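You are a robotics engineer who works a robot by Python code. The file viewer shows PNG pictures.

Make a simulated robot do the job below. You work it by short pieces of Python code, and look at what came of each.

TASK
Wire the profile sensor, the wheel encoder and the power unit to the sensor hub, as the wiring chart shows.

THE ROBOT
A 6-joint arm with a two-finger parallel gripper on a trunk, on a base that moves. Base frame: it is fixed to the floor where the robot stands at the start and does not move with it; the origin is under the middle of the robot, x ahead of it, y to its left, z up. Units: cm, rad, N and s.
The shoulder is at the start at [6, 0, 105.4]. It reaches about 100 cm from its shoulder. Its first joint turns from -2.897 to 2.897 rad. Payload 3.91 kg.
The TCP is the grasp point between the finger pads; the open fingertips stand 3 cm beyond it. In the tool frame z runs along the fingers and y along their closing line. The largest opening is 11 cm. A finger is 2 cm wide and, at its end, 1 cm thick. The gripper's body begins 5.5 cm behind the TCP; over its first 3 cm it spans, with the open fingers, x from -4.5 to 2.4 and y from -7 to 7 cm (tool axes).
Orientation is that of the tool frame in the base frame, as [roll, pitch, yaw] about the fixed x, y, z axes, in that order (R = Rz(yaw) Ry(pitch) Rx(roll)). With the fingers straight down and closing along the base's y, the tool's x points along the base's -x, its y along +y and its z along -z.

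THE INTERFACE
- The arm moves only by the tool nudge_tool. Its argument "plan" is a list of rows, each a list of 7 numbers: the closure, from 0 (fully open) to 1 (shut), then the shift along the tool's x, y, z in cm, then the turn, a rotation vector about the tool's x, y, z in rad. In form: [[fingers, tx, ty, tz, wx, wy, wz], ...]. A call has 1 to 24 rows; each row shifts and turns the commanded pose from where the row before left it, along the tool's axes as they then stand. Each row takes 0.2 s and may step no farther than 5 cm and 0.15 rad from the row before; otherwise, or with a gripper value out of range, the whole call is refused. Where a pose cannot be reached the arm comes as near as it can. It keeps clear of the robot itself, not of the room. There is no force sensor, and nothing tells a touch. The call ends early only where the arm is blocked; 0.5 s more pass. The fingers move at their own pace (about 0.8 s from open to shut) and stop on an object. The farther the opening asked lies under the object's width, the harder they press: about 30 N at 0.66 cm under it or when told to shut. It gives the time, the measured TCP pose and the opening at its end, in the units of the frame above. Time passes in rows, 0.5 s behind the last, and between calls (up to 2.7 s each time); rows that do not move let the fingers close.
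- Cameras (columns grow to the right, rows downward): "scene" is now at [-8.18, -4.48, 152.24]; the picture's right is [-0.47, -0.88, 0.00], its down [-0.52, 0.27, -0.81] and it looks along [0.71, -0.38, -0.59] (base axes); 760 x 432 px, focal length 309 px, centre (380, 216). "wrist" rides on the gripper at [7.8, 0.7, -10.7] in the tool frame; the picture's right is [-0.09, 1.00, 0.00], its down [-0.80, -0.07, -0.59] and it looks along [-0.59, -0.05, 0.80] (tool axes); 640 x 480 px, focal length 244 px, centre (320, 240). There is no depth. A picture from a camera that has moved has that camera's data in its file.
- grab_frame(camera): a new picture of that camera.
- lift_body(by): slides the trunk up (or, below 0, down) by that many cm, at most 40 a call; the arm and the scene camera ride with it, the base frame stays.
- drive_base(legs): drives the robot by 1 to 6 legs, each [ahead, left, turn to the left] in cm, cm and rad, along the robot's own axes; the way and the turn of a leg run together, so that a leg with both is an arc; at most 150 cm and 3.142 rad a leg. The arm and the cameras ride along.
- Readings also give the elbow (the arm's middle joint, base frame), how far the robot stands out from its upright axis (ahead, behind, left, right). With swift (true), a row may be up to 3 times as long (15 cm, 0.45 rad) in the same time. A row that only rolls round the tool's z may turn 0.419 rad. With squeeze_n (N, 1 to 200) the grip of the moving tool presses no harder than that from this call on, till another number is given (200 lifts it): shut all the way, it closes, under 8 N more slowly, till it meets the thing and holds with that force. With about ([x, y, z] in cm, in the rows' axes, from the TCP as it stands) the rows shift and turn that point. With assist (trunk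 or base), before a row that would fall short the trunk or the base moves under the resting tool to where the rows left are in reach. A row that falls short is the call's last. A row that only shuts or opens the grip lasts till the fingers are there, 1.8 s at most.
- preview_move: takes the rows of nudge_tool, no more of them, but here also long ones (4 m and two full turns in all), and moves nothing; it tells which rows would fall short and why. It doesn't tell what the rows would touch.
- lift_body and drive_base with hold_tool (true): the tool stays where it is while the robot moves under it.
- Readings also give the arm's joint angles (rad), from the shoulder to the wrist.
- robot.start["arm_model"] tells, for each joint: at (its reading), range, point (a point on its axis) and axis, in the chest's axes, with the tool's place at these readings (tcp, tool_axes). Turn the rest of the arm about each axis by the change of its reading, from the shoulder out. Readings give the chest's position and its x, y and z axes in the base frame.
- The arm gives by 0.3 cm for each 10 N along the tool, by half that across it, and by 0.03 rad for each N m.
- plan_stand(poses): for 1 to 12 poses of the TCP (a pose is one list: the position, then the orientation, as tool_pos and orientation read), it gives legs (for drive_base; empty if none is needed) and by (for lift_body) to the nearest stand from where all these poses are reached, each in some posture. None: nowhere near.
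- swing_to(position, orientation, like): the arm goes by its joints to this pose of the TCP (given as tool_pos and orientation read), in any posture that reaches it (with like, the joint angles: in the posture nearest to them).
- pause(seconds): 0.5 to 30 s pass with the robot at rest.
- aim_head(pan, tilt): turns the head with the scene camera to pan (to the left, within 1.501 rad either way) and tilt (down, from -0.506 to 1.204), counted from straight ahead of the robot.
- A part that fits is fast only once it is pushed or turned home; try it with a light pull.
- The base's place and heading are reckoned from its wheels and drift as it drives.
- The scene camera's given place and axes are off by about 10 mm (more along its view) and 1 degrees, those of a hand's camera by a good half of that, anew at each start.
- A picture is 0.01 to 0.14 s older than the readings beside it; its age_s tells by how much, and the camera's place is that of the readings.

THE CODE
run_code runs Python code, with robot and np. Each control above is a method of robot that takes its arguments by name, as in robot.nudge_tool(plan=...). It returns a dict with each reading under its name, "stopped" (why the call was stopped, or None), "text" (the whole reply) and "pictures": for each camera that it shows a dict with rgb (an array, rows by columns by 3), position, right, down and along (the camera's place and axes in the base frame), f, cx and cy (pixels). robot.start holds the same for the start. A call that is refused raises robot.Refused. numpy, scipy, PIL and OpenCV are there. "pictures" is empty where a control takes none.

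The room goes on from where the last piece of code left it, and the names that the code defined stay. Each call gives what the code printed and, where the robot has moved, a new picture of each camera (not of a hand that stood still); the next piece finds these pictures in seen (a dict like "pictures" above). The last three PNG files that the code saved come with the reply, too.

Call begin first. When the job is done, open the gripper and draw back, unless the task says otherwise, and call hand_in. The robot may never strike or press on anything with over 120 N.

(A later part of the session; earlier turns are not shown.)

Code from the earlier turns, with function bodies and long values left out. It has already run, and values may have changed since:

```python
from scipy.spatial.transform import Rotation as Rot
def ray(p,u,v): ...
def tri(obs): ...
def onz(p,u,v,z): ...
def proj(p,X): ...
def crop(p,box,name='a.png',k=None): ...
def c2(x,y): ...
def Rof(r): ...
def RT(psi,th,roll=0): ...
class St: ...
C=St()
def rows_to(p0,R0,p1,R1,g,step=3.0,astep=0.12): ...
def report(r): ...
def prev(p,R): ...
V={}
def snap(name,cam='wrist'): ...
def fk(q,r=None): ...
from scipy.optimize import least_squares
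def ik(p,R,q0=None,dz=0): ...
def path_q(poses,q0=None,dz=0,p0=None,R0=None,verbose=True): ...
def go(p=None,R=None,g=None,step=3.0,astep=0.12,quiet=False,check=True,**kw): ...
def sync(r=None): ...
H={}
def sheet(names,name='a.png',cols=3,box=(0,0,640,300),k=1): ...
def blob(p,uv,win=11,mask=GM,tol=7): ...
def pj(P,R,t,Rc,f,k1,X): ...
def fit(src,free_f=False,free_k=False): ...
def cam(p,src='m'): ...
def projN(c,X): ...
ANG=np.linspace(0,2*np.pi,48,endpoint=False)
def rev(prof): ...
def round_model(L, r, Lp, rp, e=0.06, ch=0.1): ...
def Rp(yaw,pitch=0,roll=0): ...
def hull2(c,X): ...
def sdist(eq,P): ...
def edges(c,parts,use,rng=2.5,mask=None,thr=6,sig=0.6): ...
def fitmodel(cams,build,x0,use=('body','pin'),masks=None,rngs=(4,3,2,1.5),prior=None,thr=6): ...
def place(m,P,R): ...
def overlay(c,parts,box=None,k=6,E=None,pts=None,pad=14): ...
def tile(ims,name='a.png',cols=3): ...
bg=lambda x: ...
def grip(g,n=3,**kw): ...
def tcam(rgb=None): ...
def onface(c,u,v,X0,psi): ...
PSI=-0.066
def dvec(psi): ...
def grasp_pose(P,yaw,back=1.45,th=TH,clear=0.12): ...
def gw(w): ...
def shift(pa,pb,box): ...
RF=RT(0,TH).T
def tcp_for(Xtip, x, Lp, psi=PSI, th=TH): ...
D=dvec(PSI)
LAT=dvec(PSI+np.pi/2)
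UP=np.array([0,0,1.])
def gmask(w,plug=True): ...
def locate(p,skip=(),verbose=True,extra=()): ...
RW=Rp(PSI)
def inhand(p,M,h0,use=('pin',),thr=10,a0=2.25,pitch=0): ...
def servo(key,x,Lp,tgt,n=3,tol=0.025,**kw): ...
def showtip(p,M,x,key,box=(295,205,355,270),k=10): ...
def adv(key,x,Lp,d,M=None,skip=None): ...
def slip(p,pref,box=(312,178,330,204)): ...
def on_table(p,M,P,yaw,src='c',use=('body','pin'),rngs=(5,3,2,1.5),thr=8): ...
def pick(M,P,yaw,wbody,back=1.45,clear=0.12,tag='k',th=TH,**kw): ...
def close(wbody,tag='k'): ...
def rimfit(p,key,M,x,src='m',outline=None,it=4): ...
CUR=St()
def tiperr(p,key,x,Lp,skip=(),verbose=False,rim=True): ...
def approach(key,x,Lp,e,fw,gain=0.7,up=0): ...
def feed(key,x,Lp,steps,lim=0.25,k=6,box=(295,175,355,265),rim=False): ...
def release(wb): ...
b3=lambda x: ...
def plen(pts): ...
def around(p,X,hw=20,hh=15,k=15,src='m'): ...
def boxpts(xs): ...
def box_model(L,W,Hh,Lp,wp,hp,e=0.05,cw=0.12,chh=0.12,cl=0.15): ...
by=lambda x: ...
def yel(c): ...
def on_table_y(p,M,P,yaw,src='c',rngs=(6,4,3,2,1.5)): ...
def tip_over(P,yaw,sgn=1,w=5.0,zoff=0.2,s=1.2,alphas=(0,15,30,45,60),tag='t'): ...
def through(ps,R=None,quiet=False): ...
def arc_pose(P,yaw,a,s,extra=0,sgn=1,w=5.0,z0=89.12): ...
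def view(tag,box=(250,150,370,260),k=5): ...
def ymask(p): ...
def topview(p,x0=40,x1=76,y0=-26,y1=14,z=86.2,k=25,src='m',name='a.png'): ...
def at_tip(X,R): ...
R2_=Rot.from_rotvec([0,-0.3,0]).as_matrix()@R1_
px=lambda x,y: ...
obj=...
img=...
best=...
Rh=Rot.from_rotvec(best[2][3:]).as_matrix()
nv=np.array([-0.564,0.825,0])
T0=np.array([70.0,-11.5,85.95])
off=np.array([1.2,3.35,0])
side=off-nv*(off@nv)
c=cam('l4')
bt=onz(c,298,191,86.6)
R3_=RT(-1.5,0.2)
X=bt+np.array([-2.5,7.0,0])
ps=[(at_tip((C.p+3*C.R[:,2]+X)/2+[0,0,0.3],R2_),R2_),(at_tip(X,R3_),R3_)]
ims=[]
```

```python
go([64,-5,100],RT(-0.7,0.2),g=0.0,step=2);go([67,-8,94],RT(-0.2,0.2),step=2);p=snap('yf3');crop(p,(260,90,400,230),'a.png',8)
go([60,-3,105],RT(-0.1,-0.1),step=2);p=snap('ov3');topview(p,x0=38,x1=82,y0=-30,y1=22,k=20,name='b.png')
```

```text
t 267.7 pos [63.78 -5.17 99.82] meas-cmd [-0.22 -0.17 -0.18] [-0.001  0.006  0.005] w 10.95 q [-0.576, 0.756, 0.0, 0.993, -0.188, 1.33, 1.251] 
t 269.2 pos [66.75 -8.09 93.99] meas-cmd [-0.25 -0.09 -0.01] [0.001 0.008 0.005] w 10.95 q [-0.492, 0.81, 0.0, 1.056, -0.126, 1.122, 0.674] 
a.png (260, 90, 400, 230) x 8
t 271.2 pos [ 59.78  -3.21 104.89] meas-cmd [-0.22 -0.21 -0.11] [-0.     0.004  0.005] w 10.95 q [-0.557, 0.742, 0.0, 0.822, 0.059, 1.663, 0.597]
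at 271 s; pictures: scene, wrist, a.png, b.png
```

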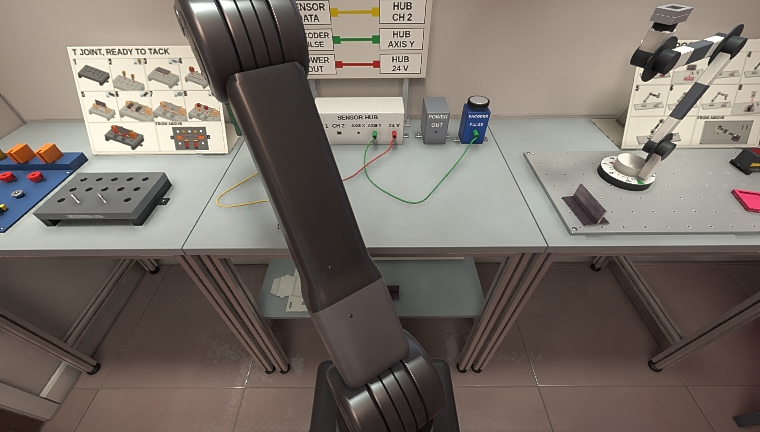

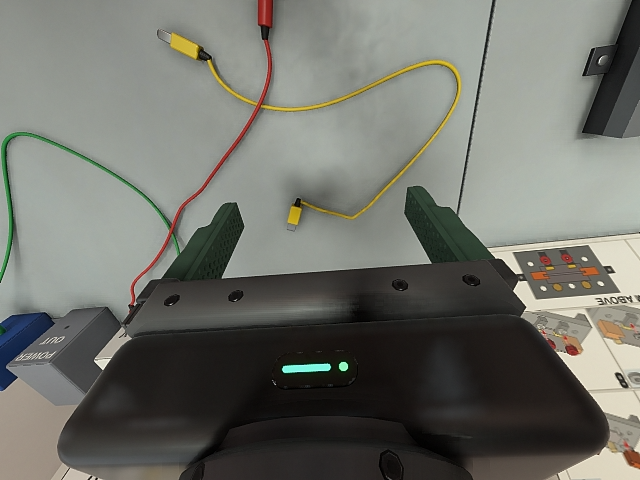

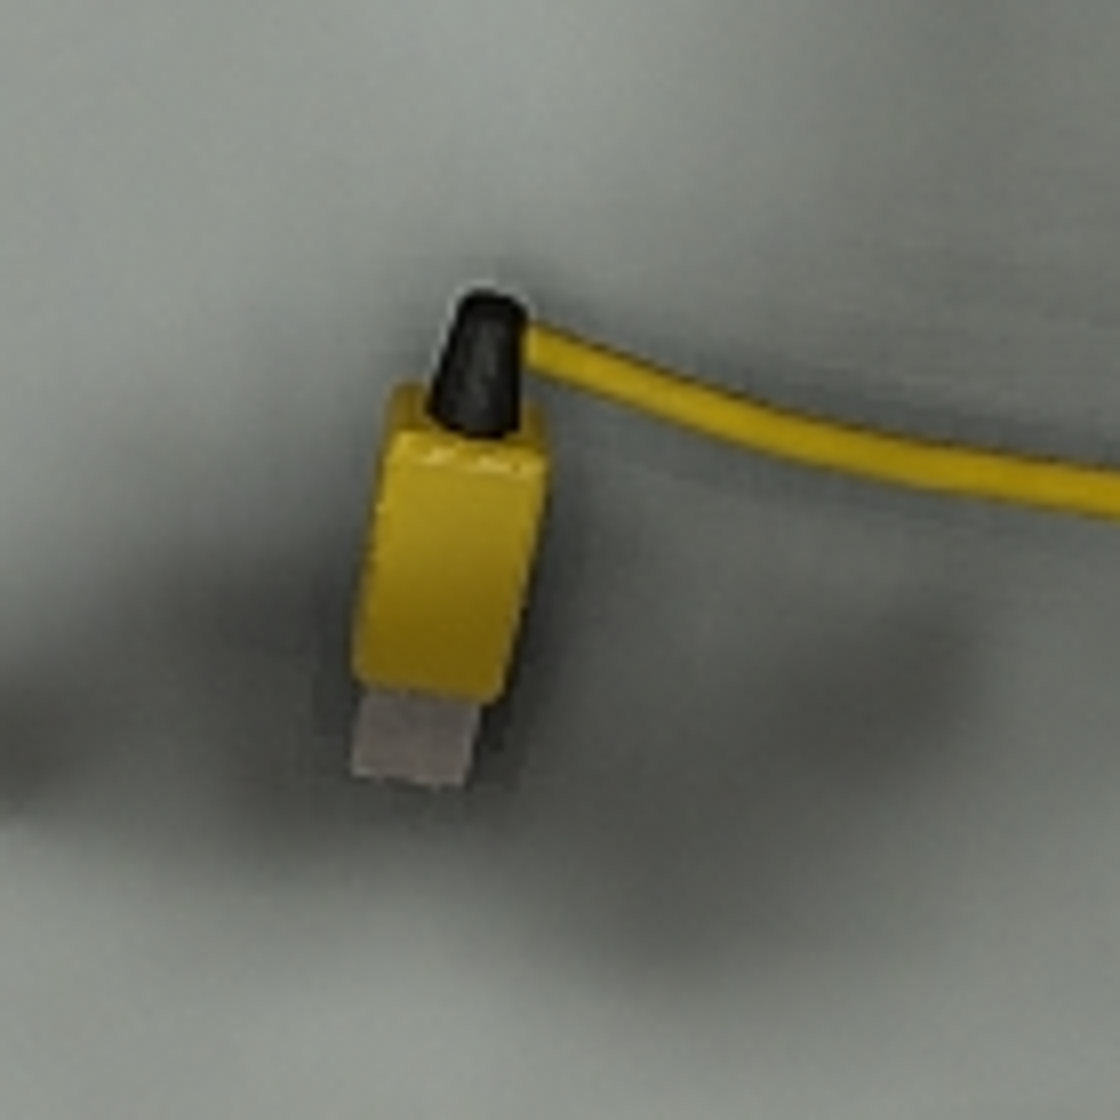

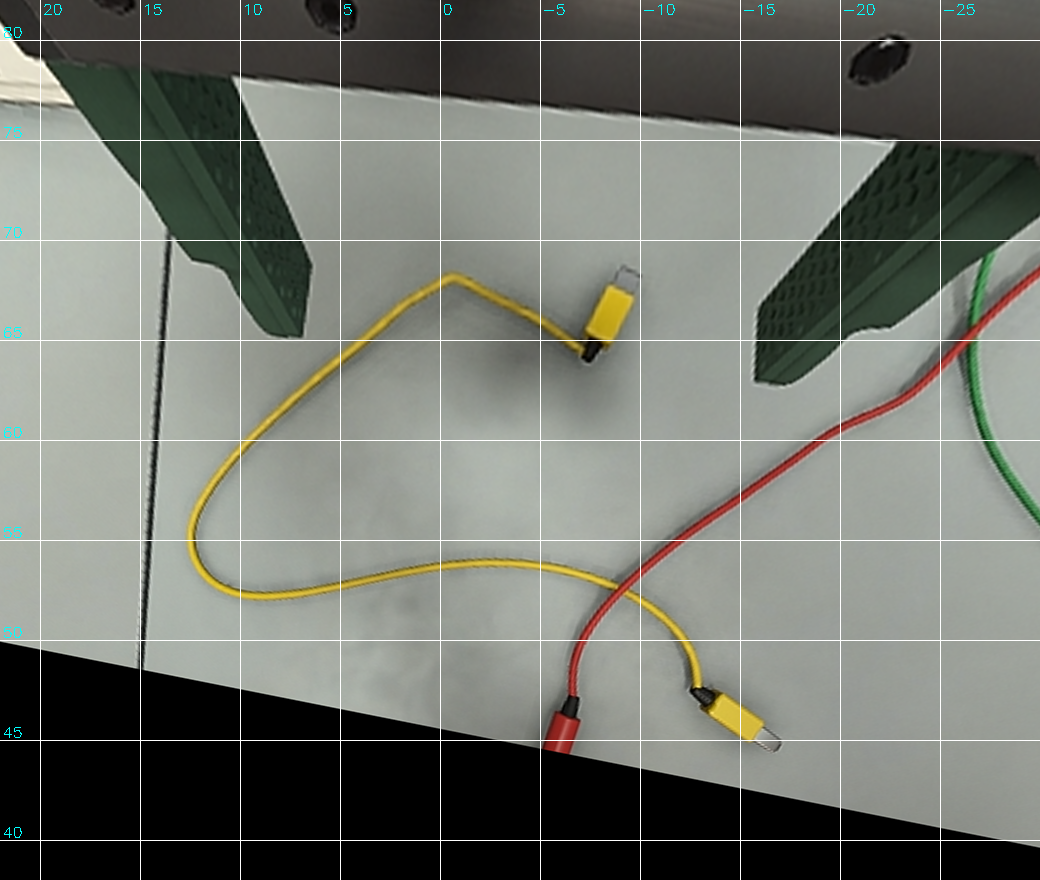

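```python
MY=box_model(2.55,1.28,1.28,1.2,1.15,0.8,cw=0.03,chh=0.2,cl=0.2);CUR.M=MY
def rect_outline(X,w=1.27,h=0.92,n=12):
    t=(np.arange(n)+0.5)/n-0.5;uv=np.r_[np.c_[t*w,np.full(n,-h/2)],np.c_[np.full(n,w/2),t*h],np.c_[-t*w,np.full(n,h/2)],np.c_[np.full(n,-w/2),-t*h]]
    return X+uv[:,:1]*LAT+uv[:,1:]*UP
far=np.array([0,50,0,0,0.]);obs=[]
for n in('d1','d2','d3','mid','c4','c5','h0'):
    p=V[n];locate(p,skip=('AY','V24','ENC') if n[0]in'dm' else (),verbose=False)
    rf=rimfit(p,'DAT',MY,far,'v',rect_outline(H['DAT']));
    if rf is not None:
        c=cam(p,'v');obs.append((c,*rf[0]));print(n,rf,RW.T@(onface(c,*rf[0],H['DAT'],PSI)-H['DAT']))
print(RW.T@(tri(obs)[0]-H['DAT']))
c=cam('yf3');P0=onz(c,260+428/8,90+690/8,87.2);P0[2]=86.58;b0=onz(c,260+468/8,90+450/8,87.2);yw=np.arctan2(*(P0-b0)[[1,0]]);print(P0,yw)
P0,yw,im=on_table(V['yf3'],MY,P0,yw,use=('body',))
pg,Rg=grasp_pose(P0,yw,back=1.35);go(pg+[0,0,7],Rg,g=gw(2.3),step=2)
P,yaw,ims=pick(MY,P0,yw,1.28,back=1.35,clear=0.16,tag='y1',use=('body',));tile([im]+ims+[overlay(cam('y1e'),{},box=(280,160,365,270),k=6)],cols=4)
```

```text
d1 (array([327.881, 230.265]), 48, np.float64(-0.22986534114634813)) [-0.    -0.032  0.039]
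d2 (array([379.726, 226.163]), 48, np.float64(-0.2472793777551404)) [-0.    -0.022  0.014]
d3 (array([557.763, 206.457]), 48, np.float64(-0.2289274581252225)) [ 0.    -0.054  0.012]
mid (array([519.153, 229.649]), 46, np.float64(-0.486723020388979)) [ 0.    -0.011 -0.008]
c4 (array([349.693, 256.788]), 46, np.float64(-0.48517671070929863)) [-0.     0.019  0.01 ]
c5 (array([442.747, 152.849]), 46, np.float64(-0.5445600075290065)) [-0.    -0.014  0.009]
h0 (array([619.074, 200.598]), 47, np.float64(-0.4487720804068886)) [-0.     0.016 -0.004]
[-0.014 -0.024  0.018]
[67.049 -8.764 86.58 ] -0.45510609331610874
on table [67.482 -8.773 -0.507] 0.62
t 272.8 pos [65.13 -7.74 96.2 ] meas-cmd [-0.317 -0.098 -0.061] [0.001 0.009 0.005] w 2.31 q [-0.559, 0.747, 0.0, 1.162, -0.328, 1.066, 1.136] 
on table [67.714 -9.173 -0.651] 0.73
t 275.3 pos [65.59 -7.82 89.27] meas-cmd [-0.308 -0.131 -0.031] [-0.001  0.007  0.008] w 2.31 q [-0.56, 0.85, 0.0, 1.199, -0.382, 0.983, 1.34] 
on table [67.44  -8.589 -0.401] 0.71
at 275 s; pictures: scene, wrist
```

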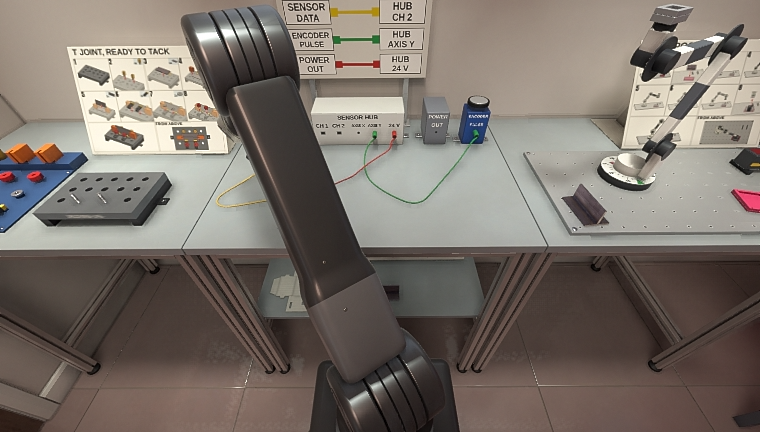

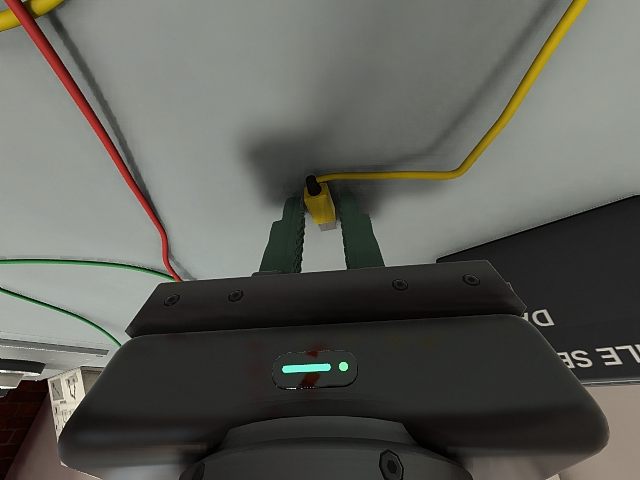

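```python
tile([im]+ims+[overlay(cam('y1e'),{},box=(280,160,365,250),k=7)],cols=2)
```

```text
at 275 s; pictures: a.png
```

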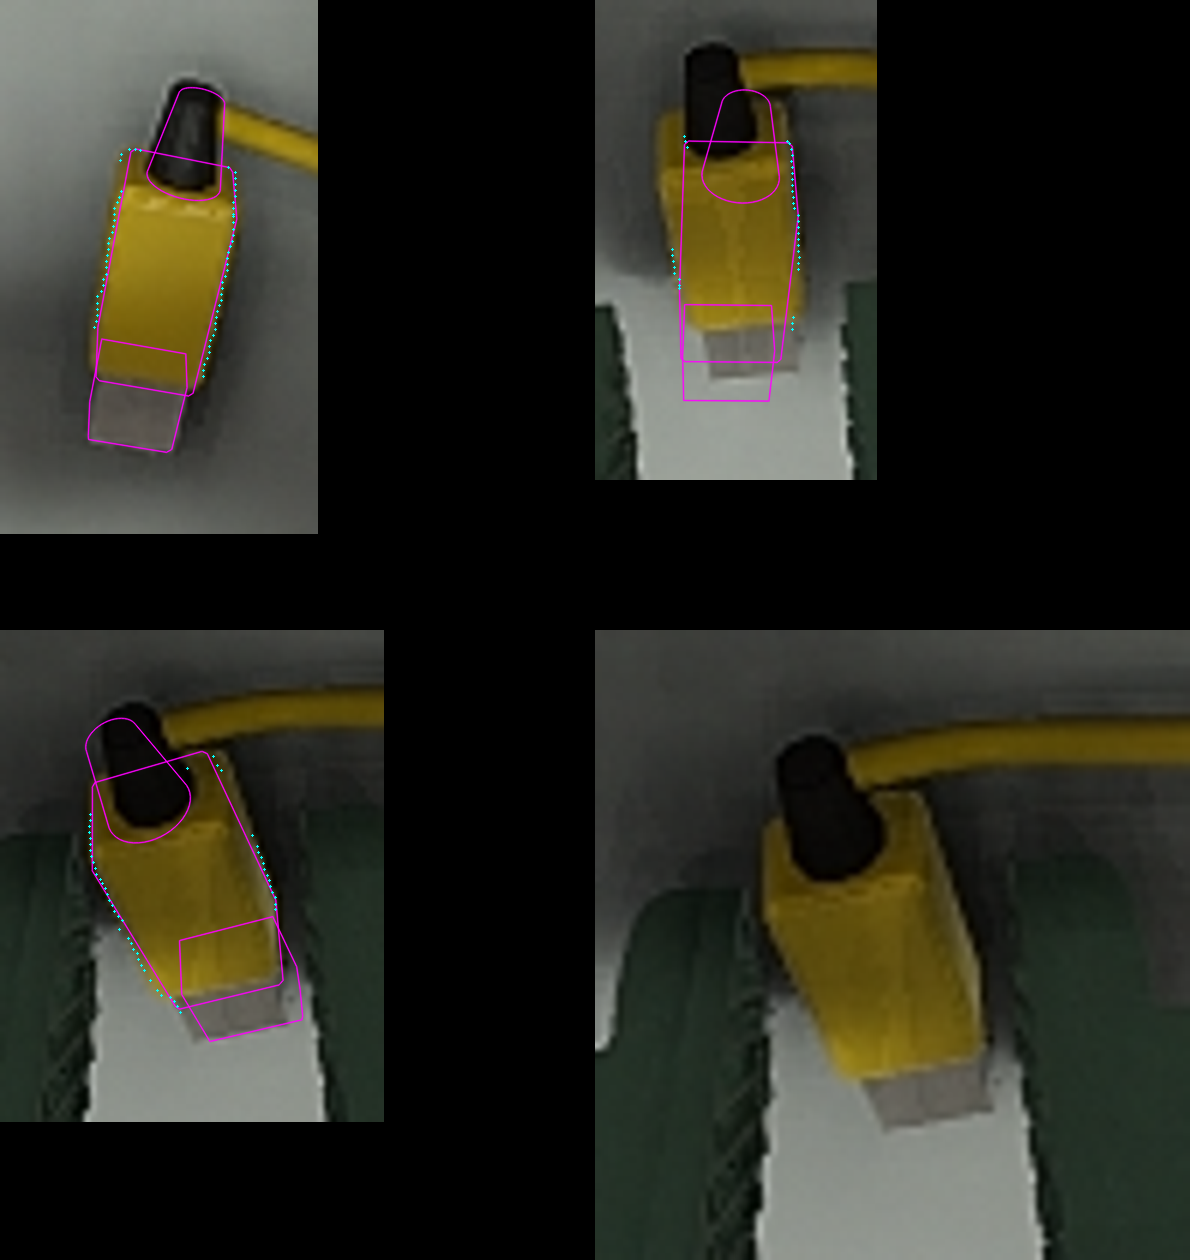

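```python
def ptfit(c,obj,img,P,yaw):
    f=lambda x:(projN(c,obj@Rp(x[2]).T+[x[0],x[1],P[2]])-img).ravel()
    so=least_squares(f,[P[0],P[1],yaw]);print('ptfit',so.x,np.sqrt(np.mean(so.fun**2)).round(2));return np.array([so.x[0],so.x[1],P[2]]),so.x[2]
MY=box_model(2.55,1.4,1.28,1.2,1.15,0.8,cw=0.02,chh=0.2,cl=0.2);CUR.M=MY
OBJ=np.array([[0,-.68,.62],[0,.68,.62],[-2.52,-.68,.62],[-2.52,.68,.62],[1.05,-.575,.38],[1.05,.575,.38],[-3.55,0,0]])
img=np.array([(845,1078),(985,1052),(765,900),(925,875),(885,1130),(993,1108),(812,762)]);img=(img-[595,630])/7+[280,160]
P,yaw=ptfit(cam('y1e','c'),OBJ,img,np.array([67.4,-8.6,86.62]),-0.45)
im0=overlay(cam('y1e','c'),place(MY,P,Rp(yaw)),k=7)
pg,Rg=grasp_pose(P,yaw,back=1.35,clear=0.16);pg=pg+0.08*Rg[:,1]
go(C.p+[0,0,1.7],step=0.8,quiet=True);go(pg+[0,0,1.7],Rg,step=0.5,astep=0.08,quiet=True);go(pg,Rg,step=0.4);p=snap('y1e')
tile([im0,overlay(cam('y1e','c'),place(MY,P,Rp(yaw)),box=(280,160,365,250),k=7)])
```

```text
ptfit [67.207 -8.531 -0.492] 0.73
t 278.4 pos [65.1  -7.54 89.26] meas-cmd [-0.093 -0.18  -0.041] [ 0.004  0.008 -0.   ] w 2.31 q [-0.562, 0.822, 0.0, 1.251, -0.363, 0.909, 1.197]
at 278 s; pictures: scene, wrist, a.png
```

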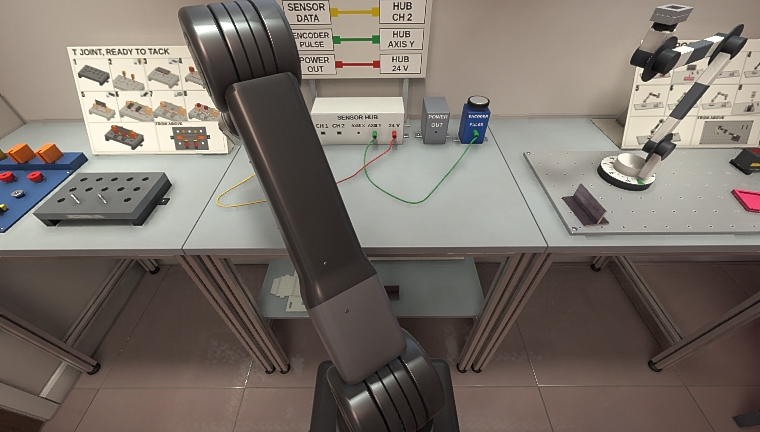

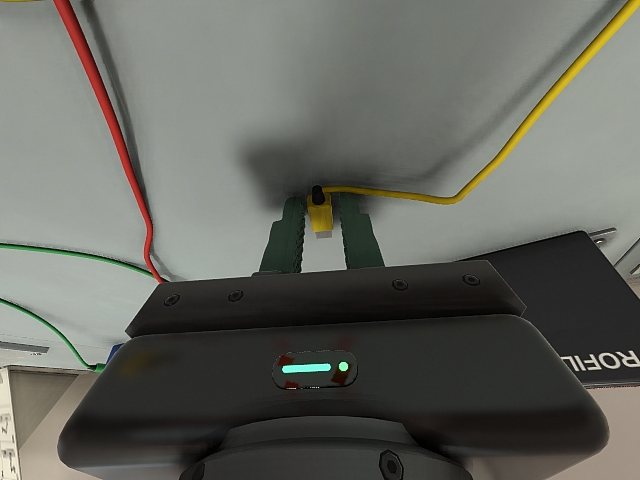

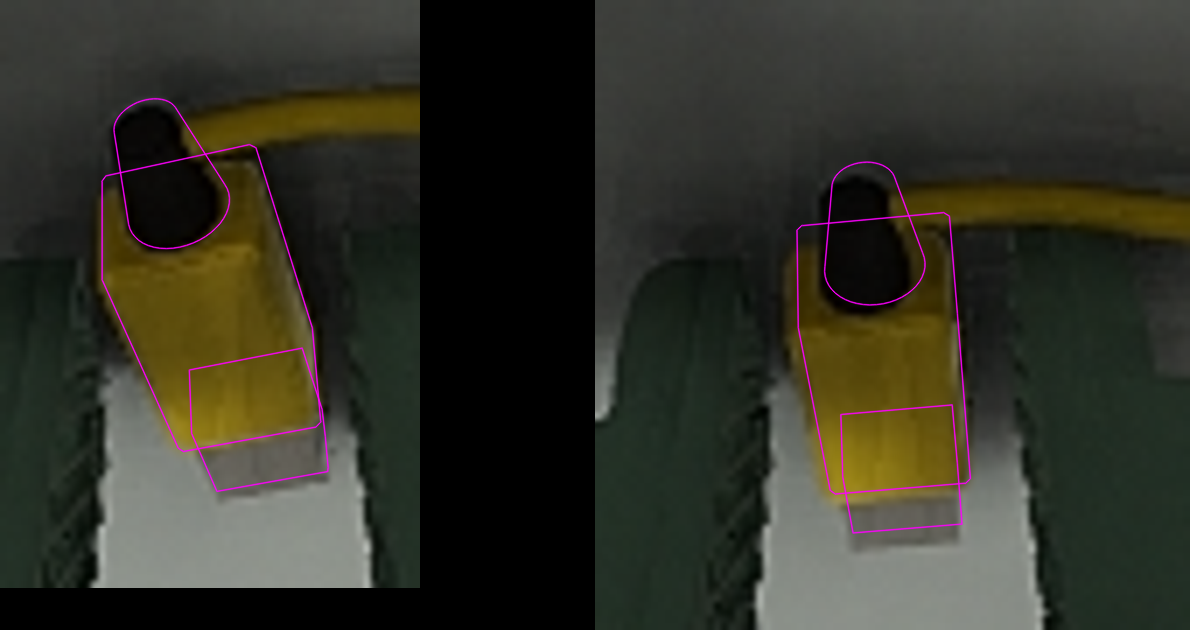

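```python
go(C.p+0.15*dvec(yaw)-0.03*C.R[:,1]);snap('y1e')
p=close(1.4,'y1');crop(p,(295,175,350,250),'a.png',14)
```

```text
t 279.0 pos [65.2  -7.66 89.24] meas-cmd [-0.111 -0.203 -0.061] [0.004 0.008 0.001] w 2.31 q [-0.557, 0.822, 0.0, 1.25, -0.361, 0.909, 1.192] 
t 280.0 pos [65.17 -7.69 89.24] meas-cmd [-0.141 -0.233 -0.061] [0.002 0.    0.001] w 1.73 q [-0.559, 0.82, 0.0, 1.257, -0.372, 0.901, 1.201] 
t 281.6 pos [65.16 -7.7  89.24] meas-cmd [-0.151 -0.243 -0.061] [0.002 0.    0.003] w 1.37 q [-0.559, 0.82, 0.0, 1.255, -0.372, 0.902, 1.201] 
t 282.6 pos [65.03 -7.59 91.75] meas-cmd [-0.281 -0.133 -0.051] [0.002 0.    0.003] w 1.37 q [-0.56, 0.792, 0.0, 1.227, -0.356, 0.956, 1.176] 
a.png (295, 175, 350, 250) x 14
at 283 s; pictures: scene, wrist, b.png, a.png
```

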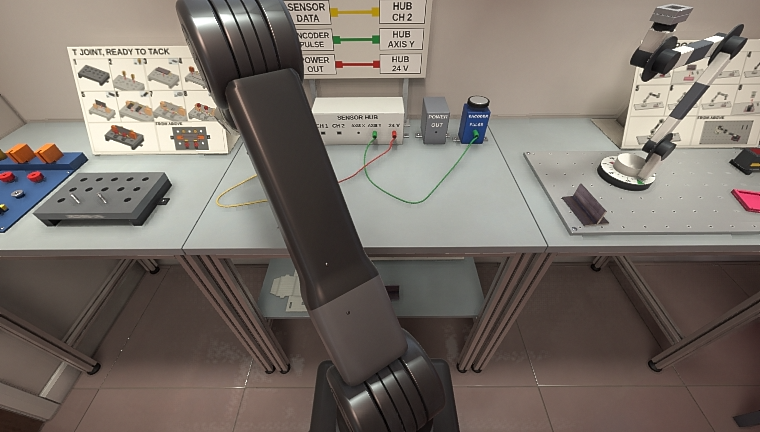

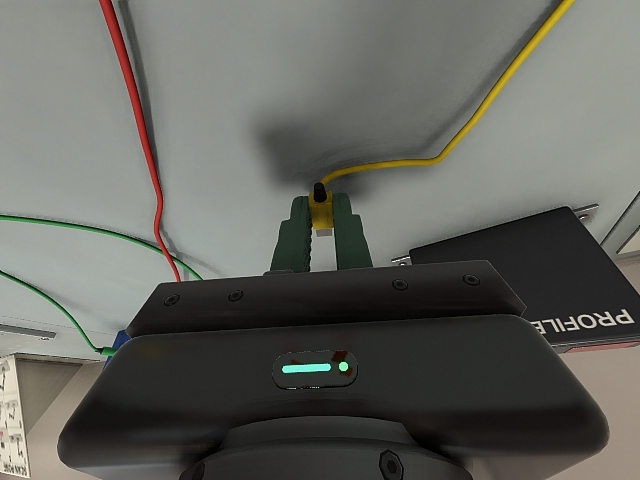

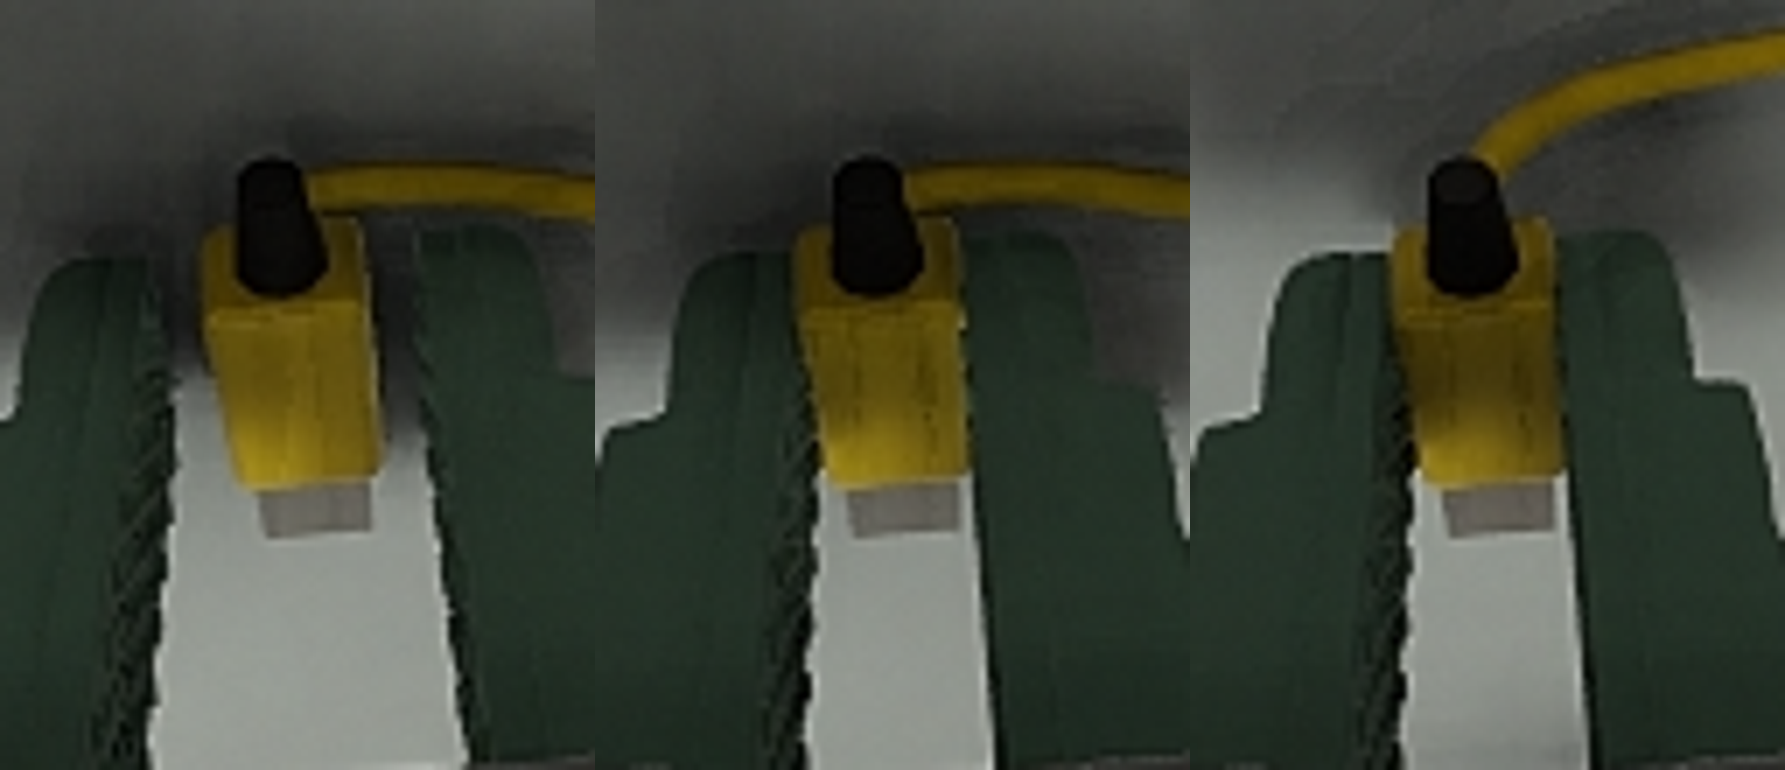

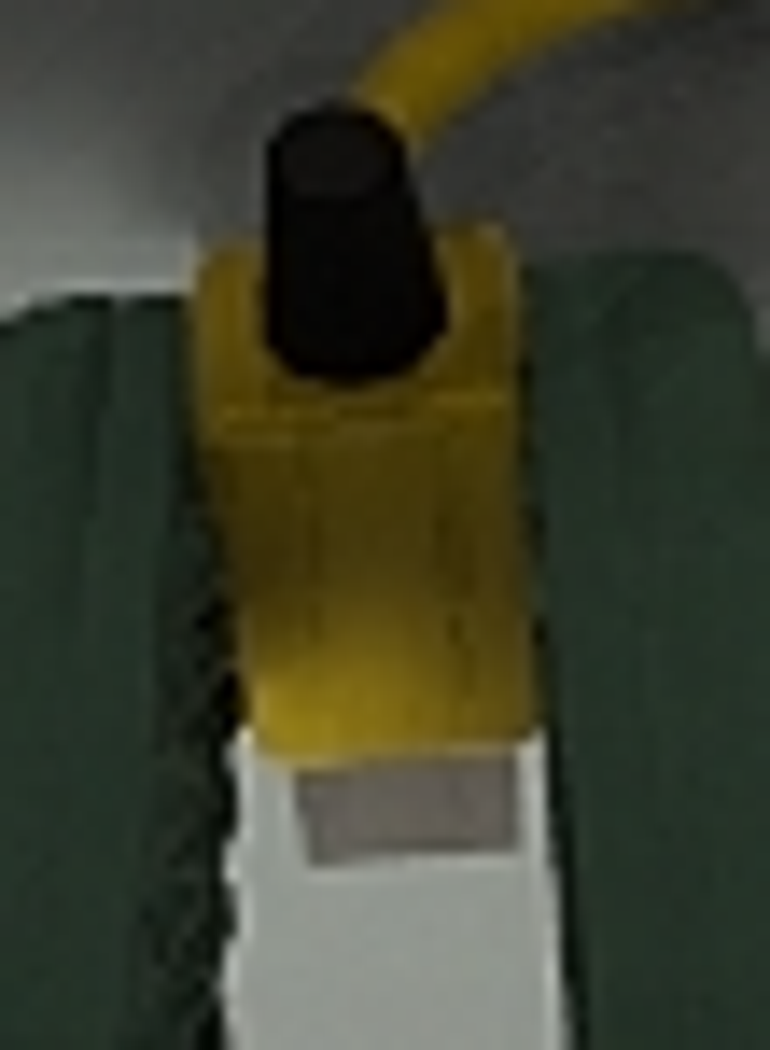

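```python
H['DAT']=H['DAT']+RW@[0,-0.02,0.015]
LY=1.37;MY=box_model(2.55,1.45,1.24,LY,1.12,0.8,cw=0.01,chh=0.2,cl=0.15);CUR.M=MY;CUR.outline=rect_outline(H['DAT'],1.23,0.88)
xh,im=inhand(V['y1g'],MY,-2.76,use=('pin',),a0=2.4)
pp,RR=tcp_for(H['DAT']-2.5*D,xh,LY);print(pp)
path_q([(pp-3*D+[0,0,1],RR),(pp+4.5*D,RR)])
go(pp-3*D+[0,0,1],RR,step=1,astep=0.08);go(pp,RR,step=0.8);p=snap('i0')
e=tiperr(p,'DAT',xh,LY,verbose=True)
def showtip(p,M,x,key,box=(295,205,355,270),k=10):
    c=cam(p,'v');ring=CUR.outline if getattr(CUR,'outline',None) is not None else H[key]+0.34*(np.cos(ANG)[:,None]*LAT+np.sin(ANG)[:,None]*UP)
    parts=place(M,p['vp']+p['vR']@RF@x[:3],p['vR']@RF@Rp(x[3],x[4]))
    return [overlay(c,{},box=box,k=k),overlay(c,dict(pin=parts['pin'],hole=ring),box=box,k=k)]
tile([im]+showtip(p,MY,xh,'DAT'))
```

```text
inhand [ 2.332 -0.102 -2.76   0.     0.   ] 0.1521621479802308
[73.961 -1.422 93.133]
end q [-0.519  1.088  0.581 -0.189  1.172  0.574] margin [2.286 0.971 0.546 2.531 0.835 1.945] min|q5| 0.97 res 0.0
t 284.9 pos [70.8  -1.22 94.03] meas-cmd [-0.167  0.005 -0.103] [-0.     0.001  0.   ] w 1.37 q [-0.578, 0.892, 0.0, 0.946, -0.225, 1.019, 0.675] 
t 286.1 pos [73.79 -1.55 92.96] meas-cmd [-0.171 -0.128 -0.173] [-0.001  0.004  0.008] w 1.37 q [-0.552, 0.967, 0.0, 0.829, -0.208, 1.056, 0.628] 
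    rim [327.393 252.893] 40 -0.11 loc ['DAT', 'AX', 'CH2', 'CH1'] corr [ 0.007  0.049  0.008 -0.    -0.     0.001] rms 0.21
tip-hole [-2.669 -0.064 -0.179] yaw 0.008 up-pitch -0.004 vis-cmd [-0.159 -0.09  -0.165]
at 286 s; pictures: scene, wrist, a.png
```

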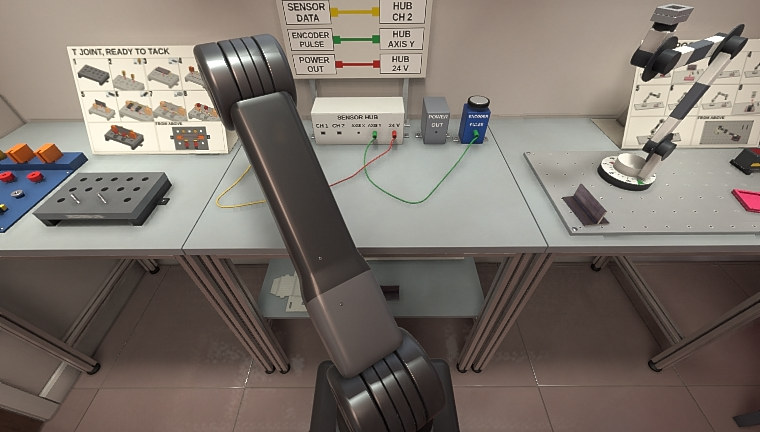

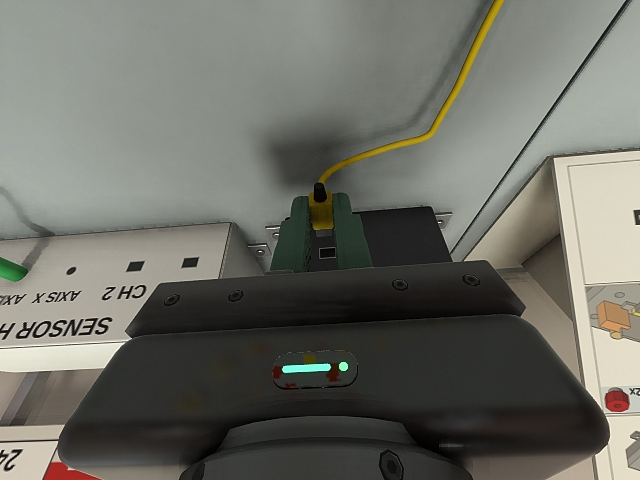

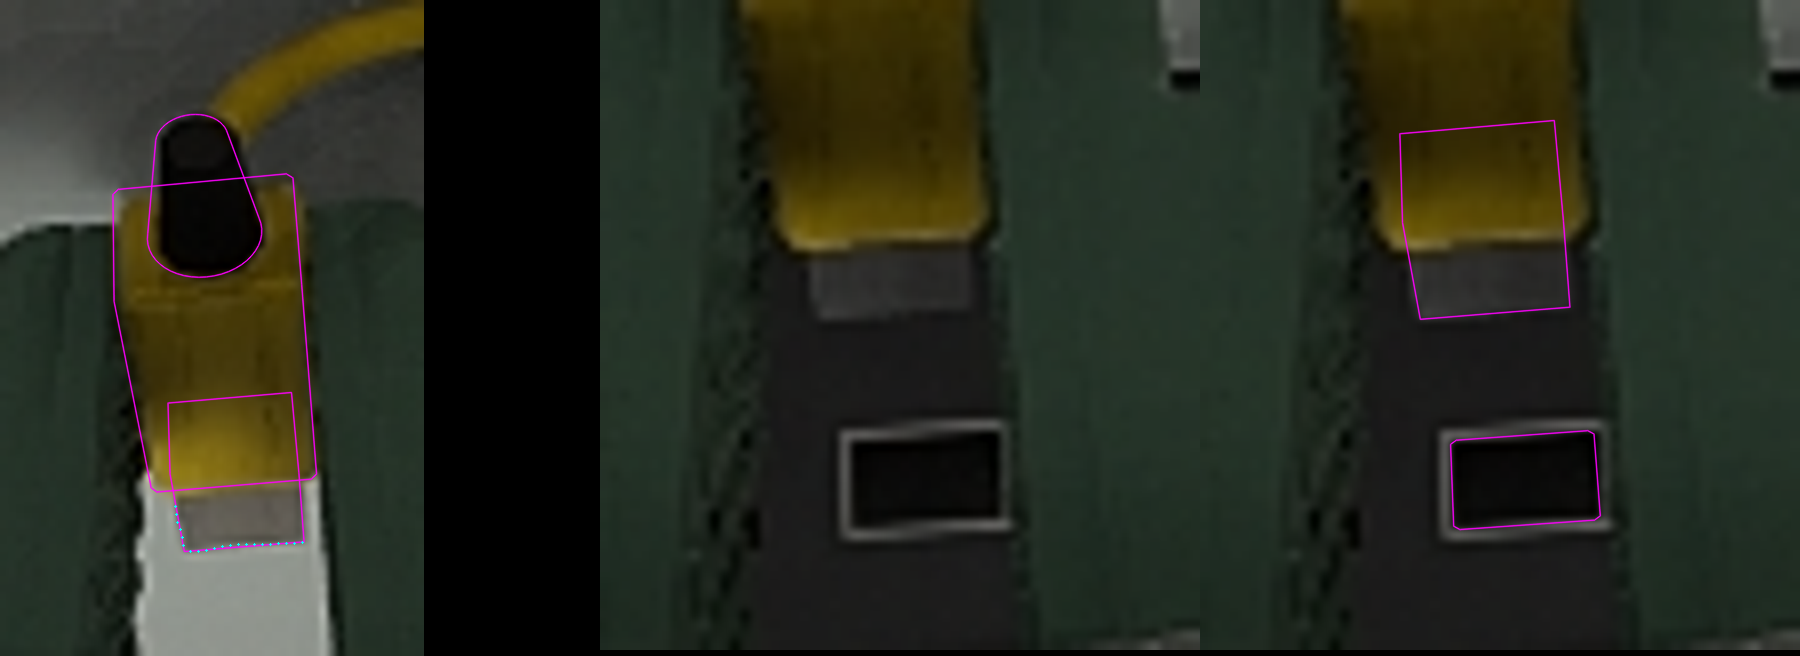

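```python
xh[1]+=0.012
for fw in(-1.8,-1.2,-0.8,-0.5,-0.25): p,e=approach('DAT',xh,LY,e,fw,gain=0.6)
tile(showtip(p,MY,xh,'DAT',box=(300,210,350,260),k=14))
```

```text
rim [326.607 245.905] 37 -0.12 tip-hole [-1.84  -0.046 -0.005] yaw 0.008 up-pitch -0.002 vis-cmd [-0.205 -0.121 -0.107]
    rim [326.702 241.334] 22 -0.0 tip-hole [-1.11 -0.09 -0.04] yaw 0.006 up-pitch -0.002 vis-cmd [-0.113 -0.187 -0.143]
    rim [325.465 239.706] 23 0.06 tip-hole [-0.85  -0.01  -0.049] yaw 0.007 up-pitch -0.001 vis-cmd [-0.167 -0.162 -0.181]
    rim [325.128 235.889] 18 0.08 tip-hole [-0.517 -0.014  0.085] yaw 0.007 up-pitch -0.000 vis-cmd [-0.186 -0.171 -0.079]
    rim [323.854 235.835] 20 -0.02 tip-hole [-0.294  0.08  -0.054] yaw 0.008 up-pitch -0.000 vis-cmd [-0.229 -0.09  -0.165]
at 289 s; pictures: scene, wrist, a.png
```

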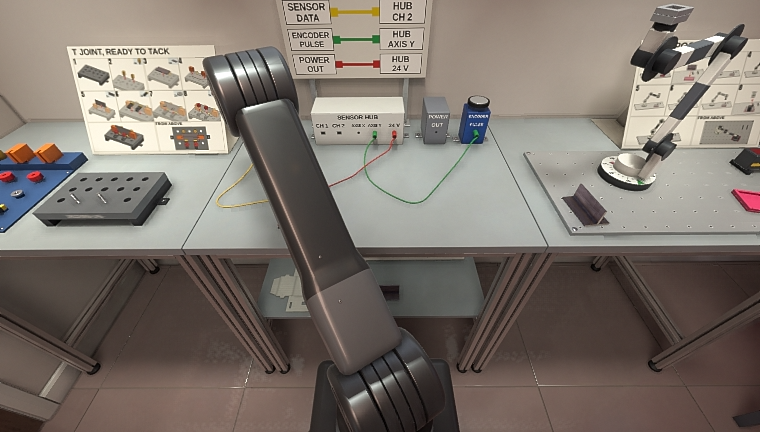

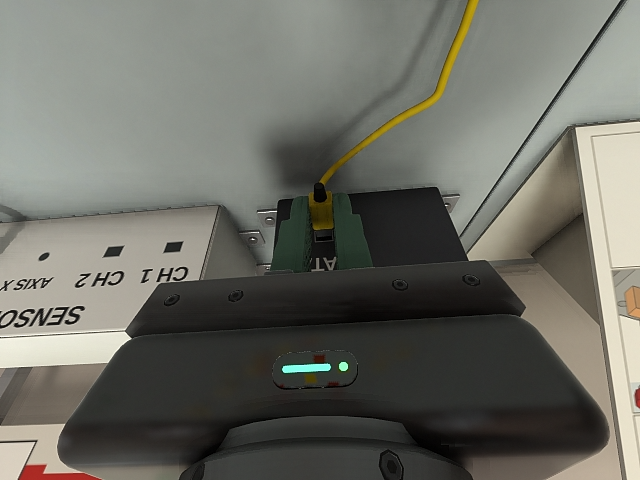

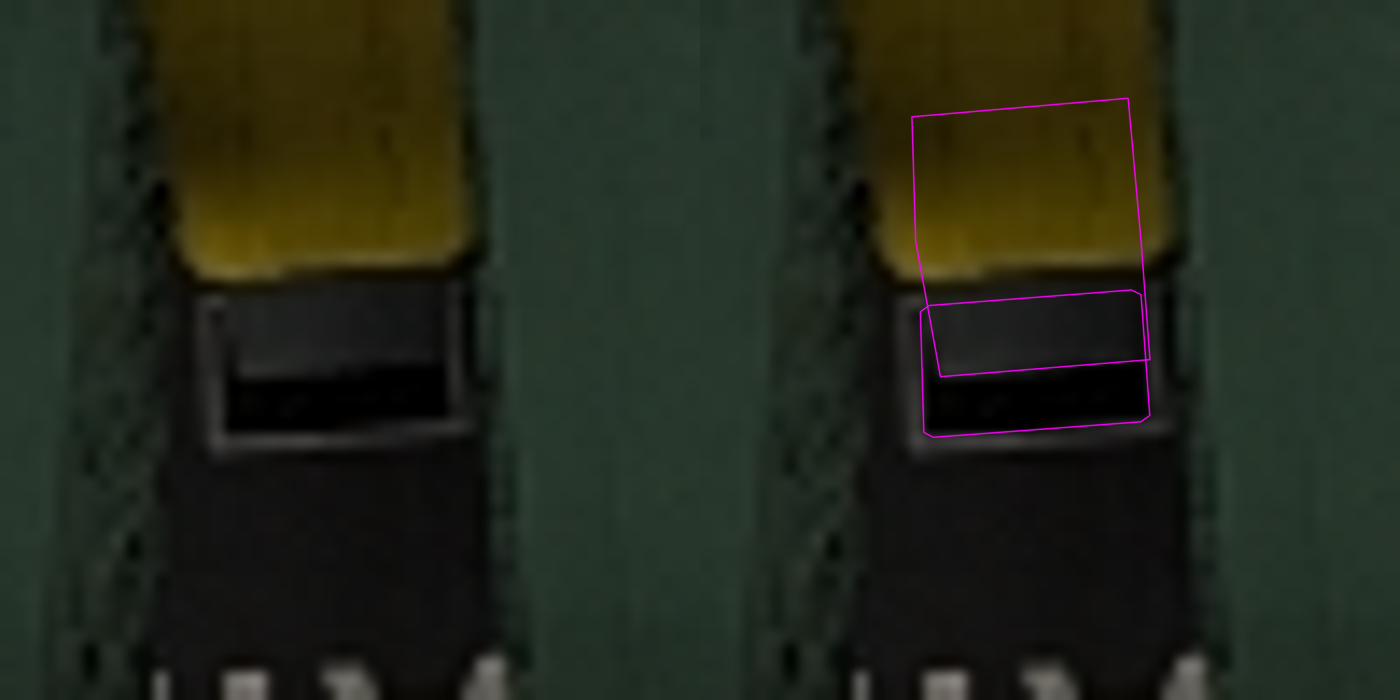

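```python
p,e=feed('DAT',xh,LY,[[0.2,-0.035,0.03],0.2,0.2,0.2,0.2],lim=0.45,box=(300,205,350,260),k=7)
```

```text
tip-hole [-0.092  0.013  0.02 ] yaw 0.009 up-pitch -0.001 vis-cmd [-0.226 -0.127 -0.121]
      slip [-0.038 -0.023] w 1.37
tip-hole [ 0.192 -0.04   0.023] yaw 0.007 up-pitch -0.000 vis-cmd [-0.143 -0.169 -0.12 ]
      slip [-0.057 -0.033] w 1.37
tip-hole [ 0.263 -0.009 -0.021] yaw 0.009 up-pitch -0.007 vis-cmd [-0.255 -0.145 -0.14 ]
      slip [-0.058  0.086] w 1.37
tip-hole [ 0.351  0.033 -0.001] yaw 0.010 up-pitch -0.006 vis-cmd [-0.368 -0.108 -0.121]
      slip [-0.067  0.076] w 1.37
tip-hole [ 0.67 -0.01 -0.03] yaw 0.008 up-pitch -0.009 vis-cmd [-0.241 -0.142 -0.139]
      slip [-0.084  0.08 ] w 1.37
at 292 s; pictures: scene, wrist, a.png
```

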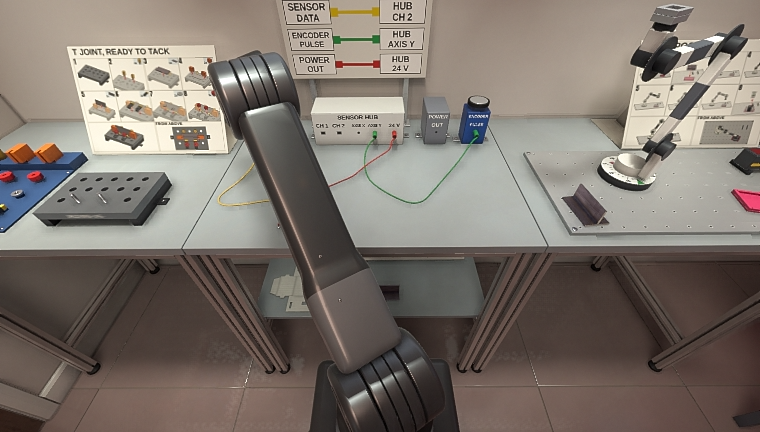

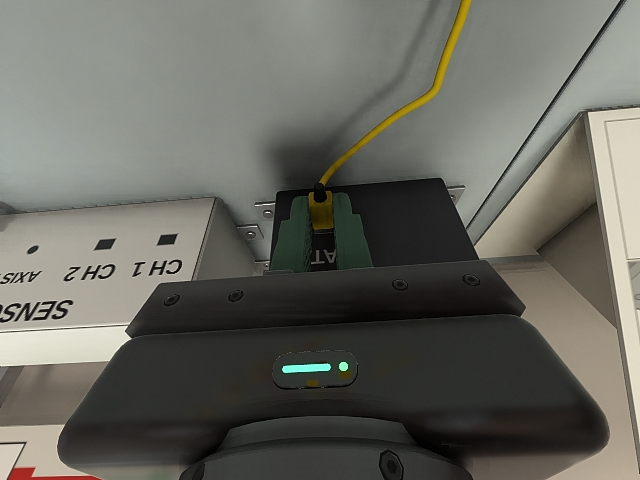

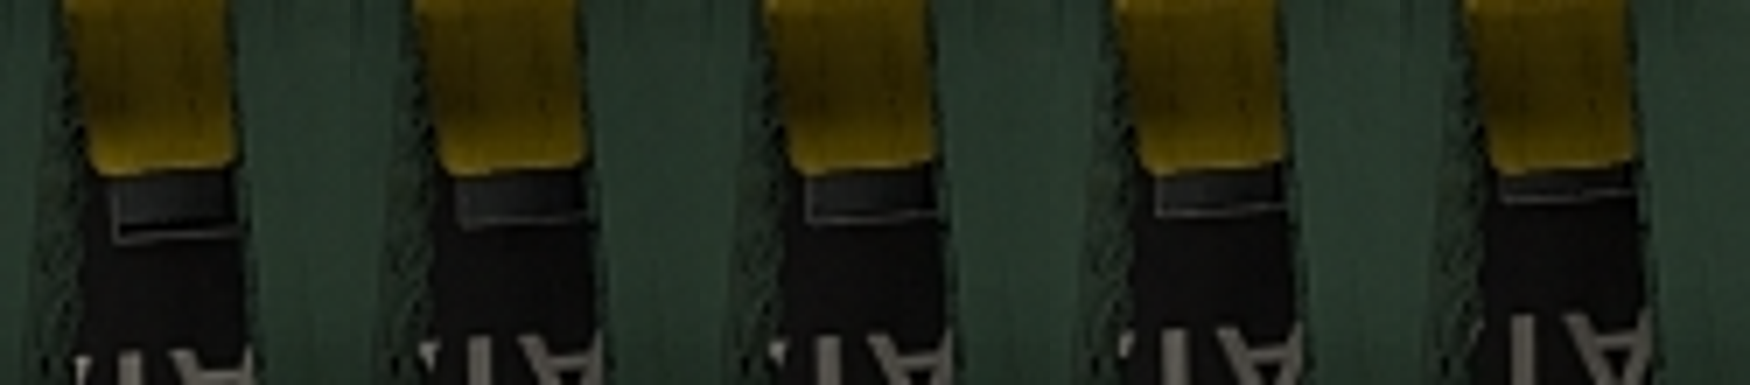

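```python
p,e=feed('DAT',xh,LY,[0.25,0.25,0.2,0.2,0.15,0.15,0.15,0.15],lim=0.72,box=(295,175,355,265),k=6)
```

```text
tip-hole [ 0.76   0.031 -0.001] yaw 0.006 up-pitch -0.010 vis-cmd [-0.397 -0.092 -0.107]
      slip [-0.028 -0.029] w 1.37
tip-hole [ 0.835  0.056 -0.002] yaw 0.008 up-pitch -0.013 vis-cmd [-0.566 -0.073 -0.099]
      slip [-0.017 -0.024] w 1.37
tip-hole [1.05  0.074 0.004] yaw 0.007 up-pitch -0.011 vis-cmd [-0.556 -0.053 -0.1  ]
      slip [-0.048 -0.05 ] w 1.37
tip-hole [1.26  0.058 0.004] yaw 0.007 up-pitch -0.013 vis-cmd [-0.54  -0.07  -0.091]
      slip [-0.058 -0.054] w 1.37
tip-hole [1.281 0.068 0.008] yaw 0.007 up-pitch -0.013 vis-cmd [-0.669 -0.06  -0.088]
      slip [-0.111 -0.064] w 1.37
tip-hole [1.289 0.069 0.007] yaw 0.007 up-pitch -0.018 vis-cmd [-0.796 -0.054 -0.07 ]
      slip [-0.075 -0.065] w 1.37
at 295 s; pictures: scene, wrist, a.png
```

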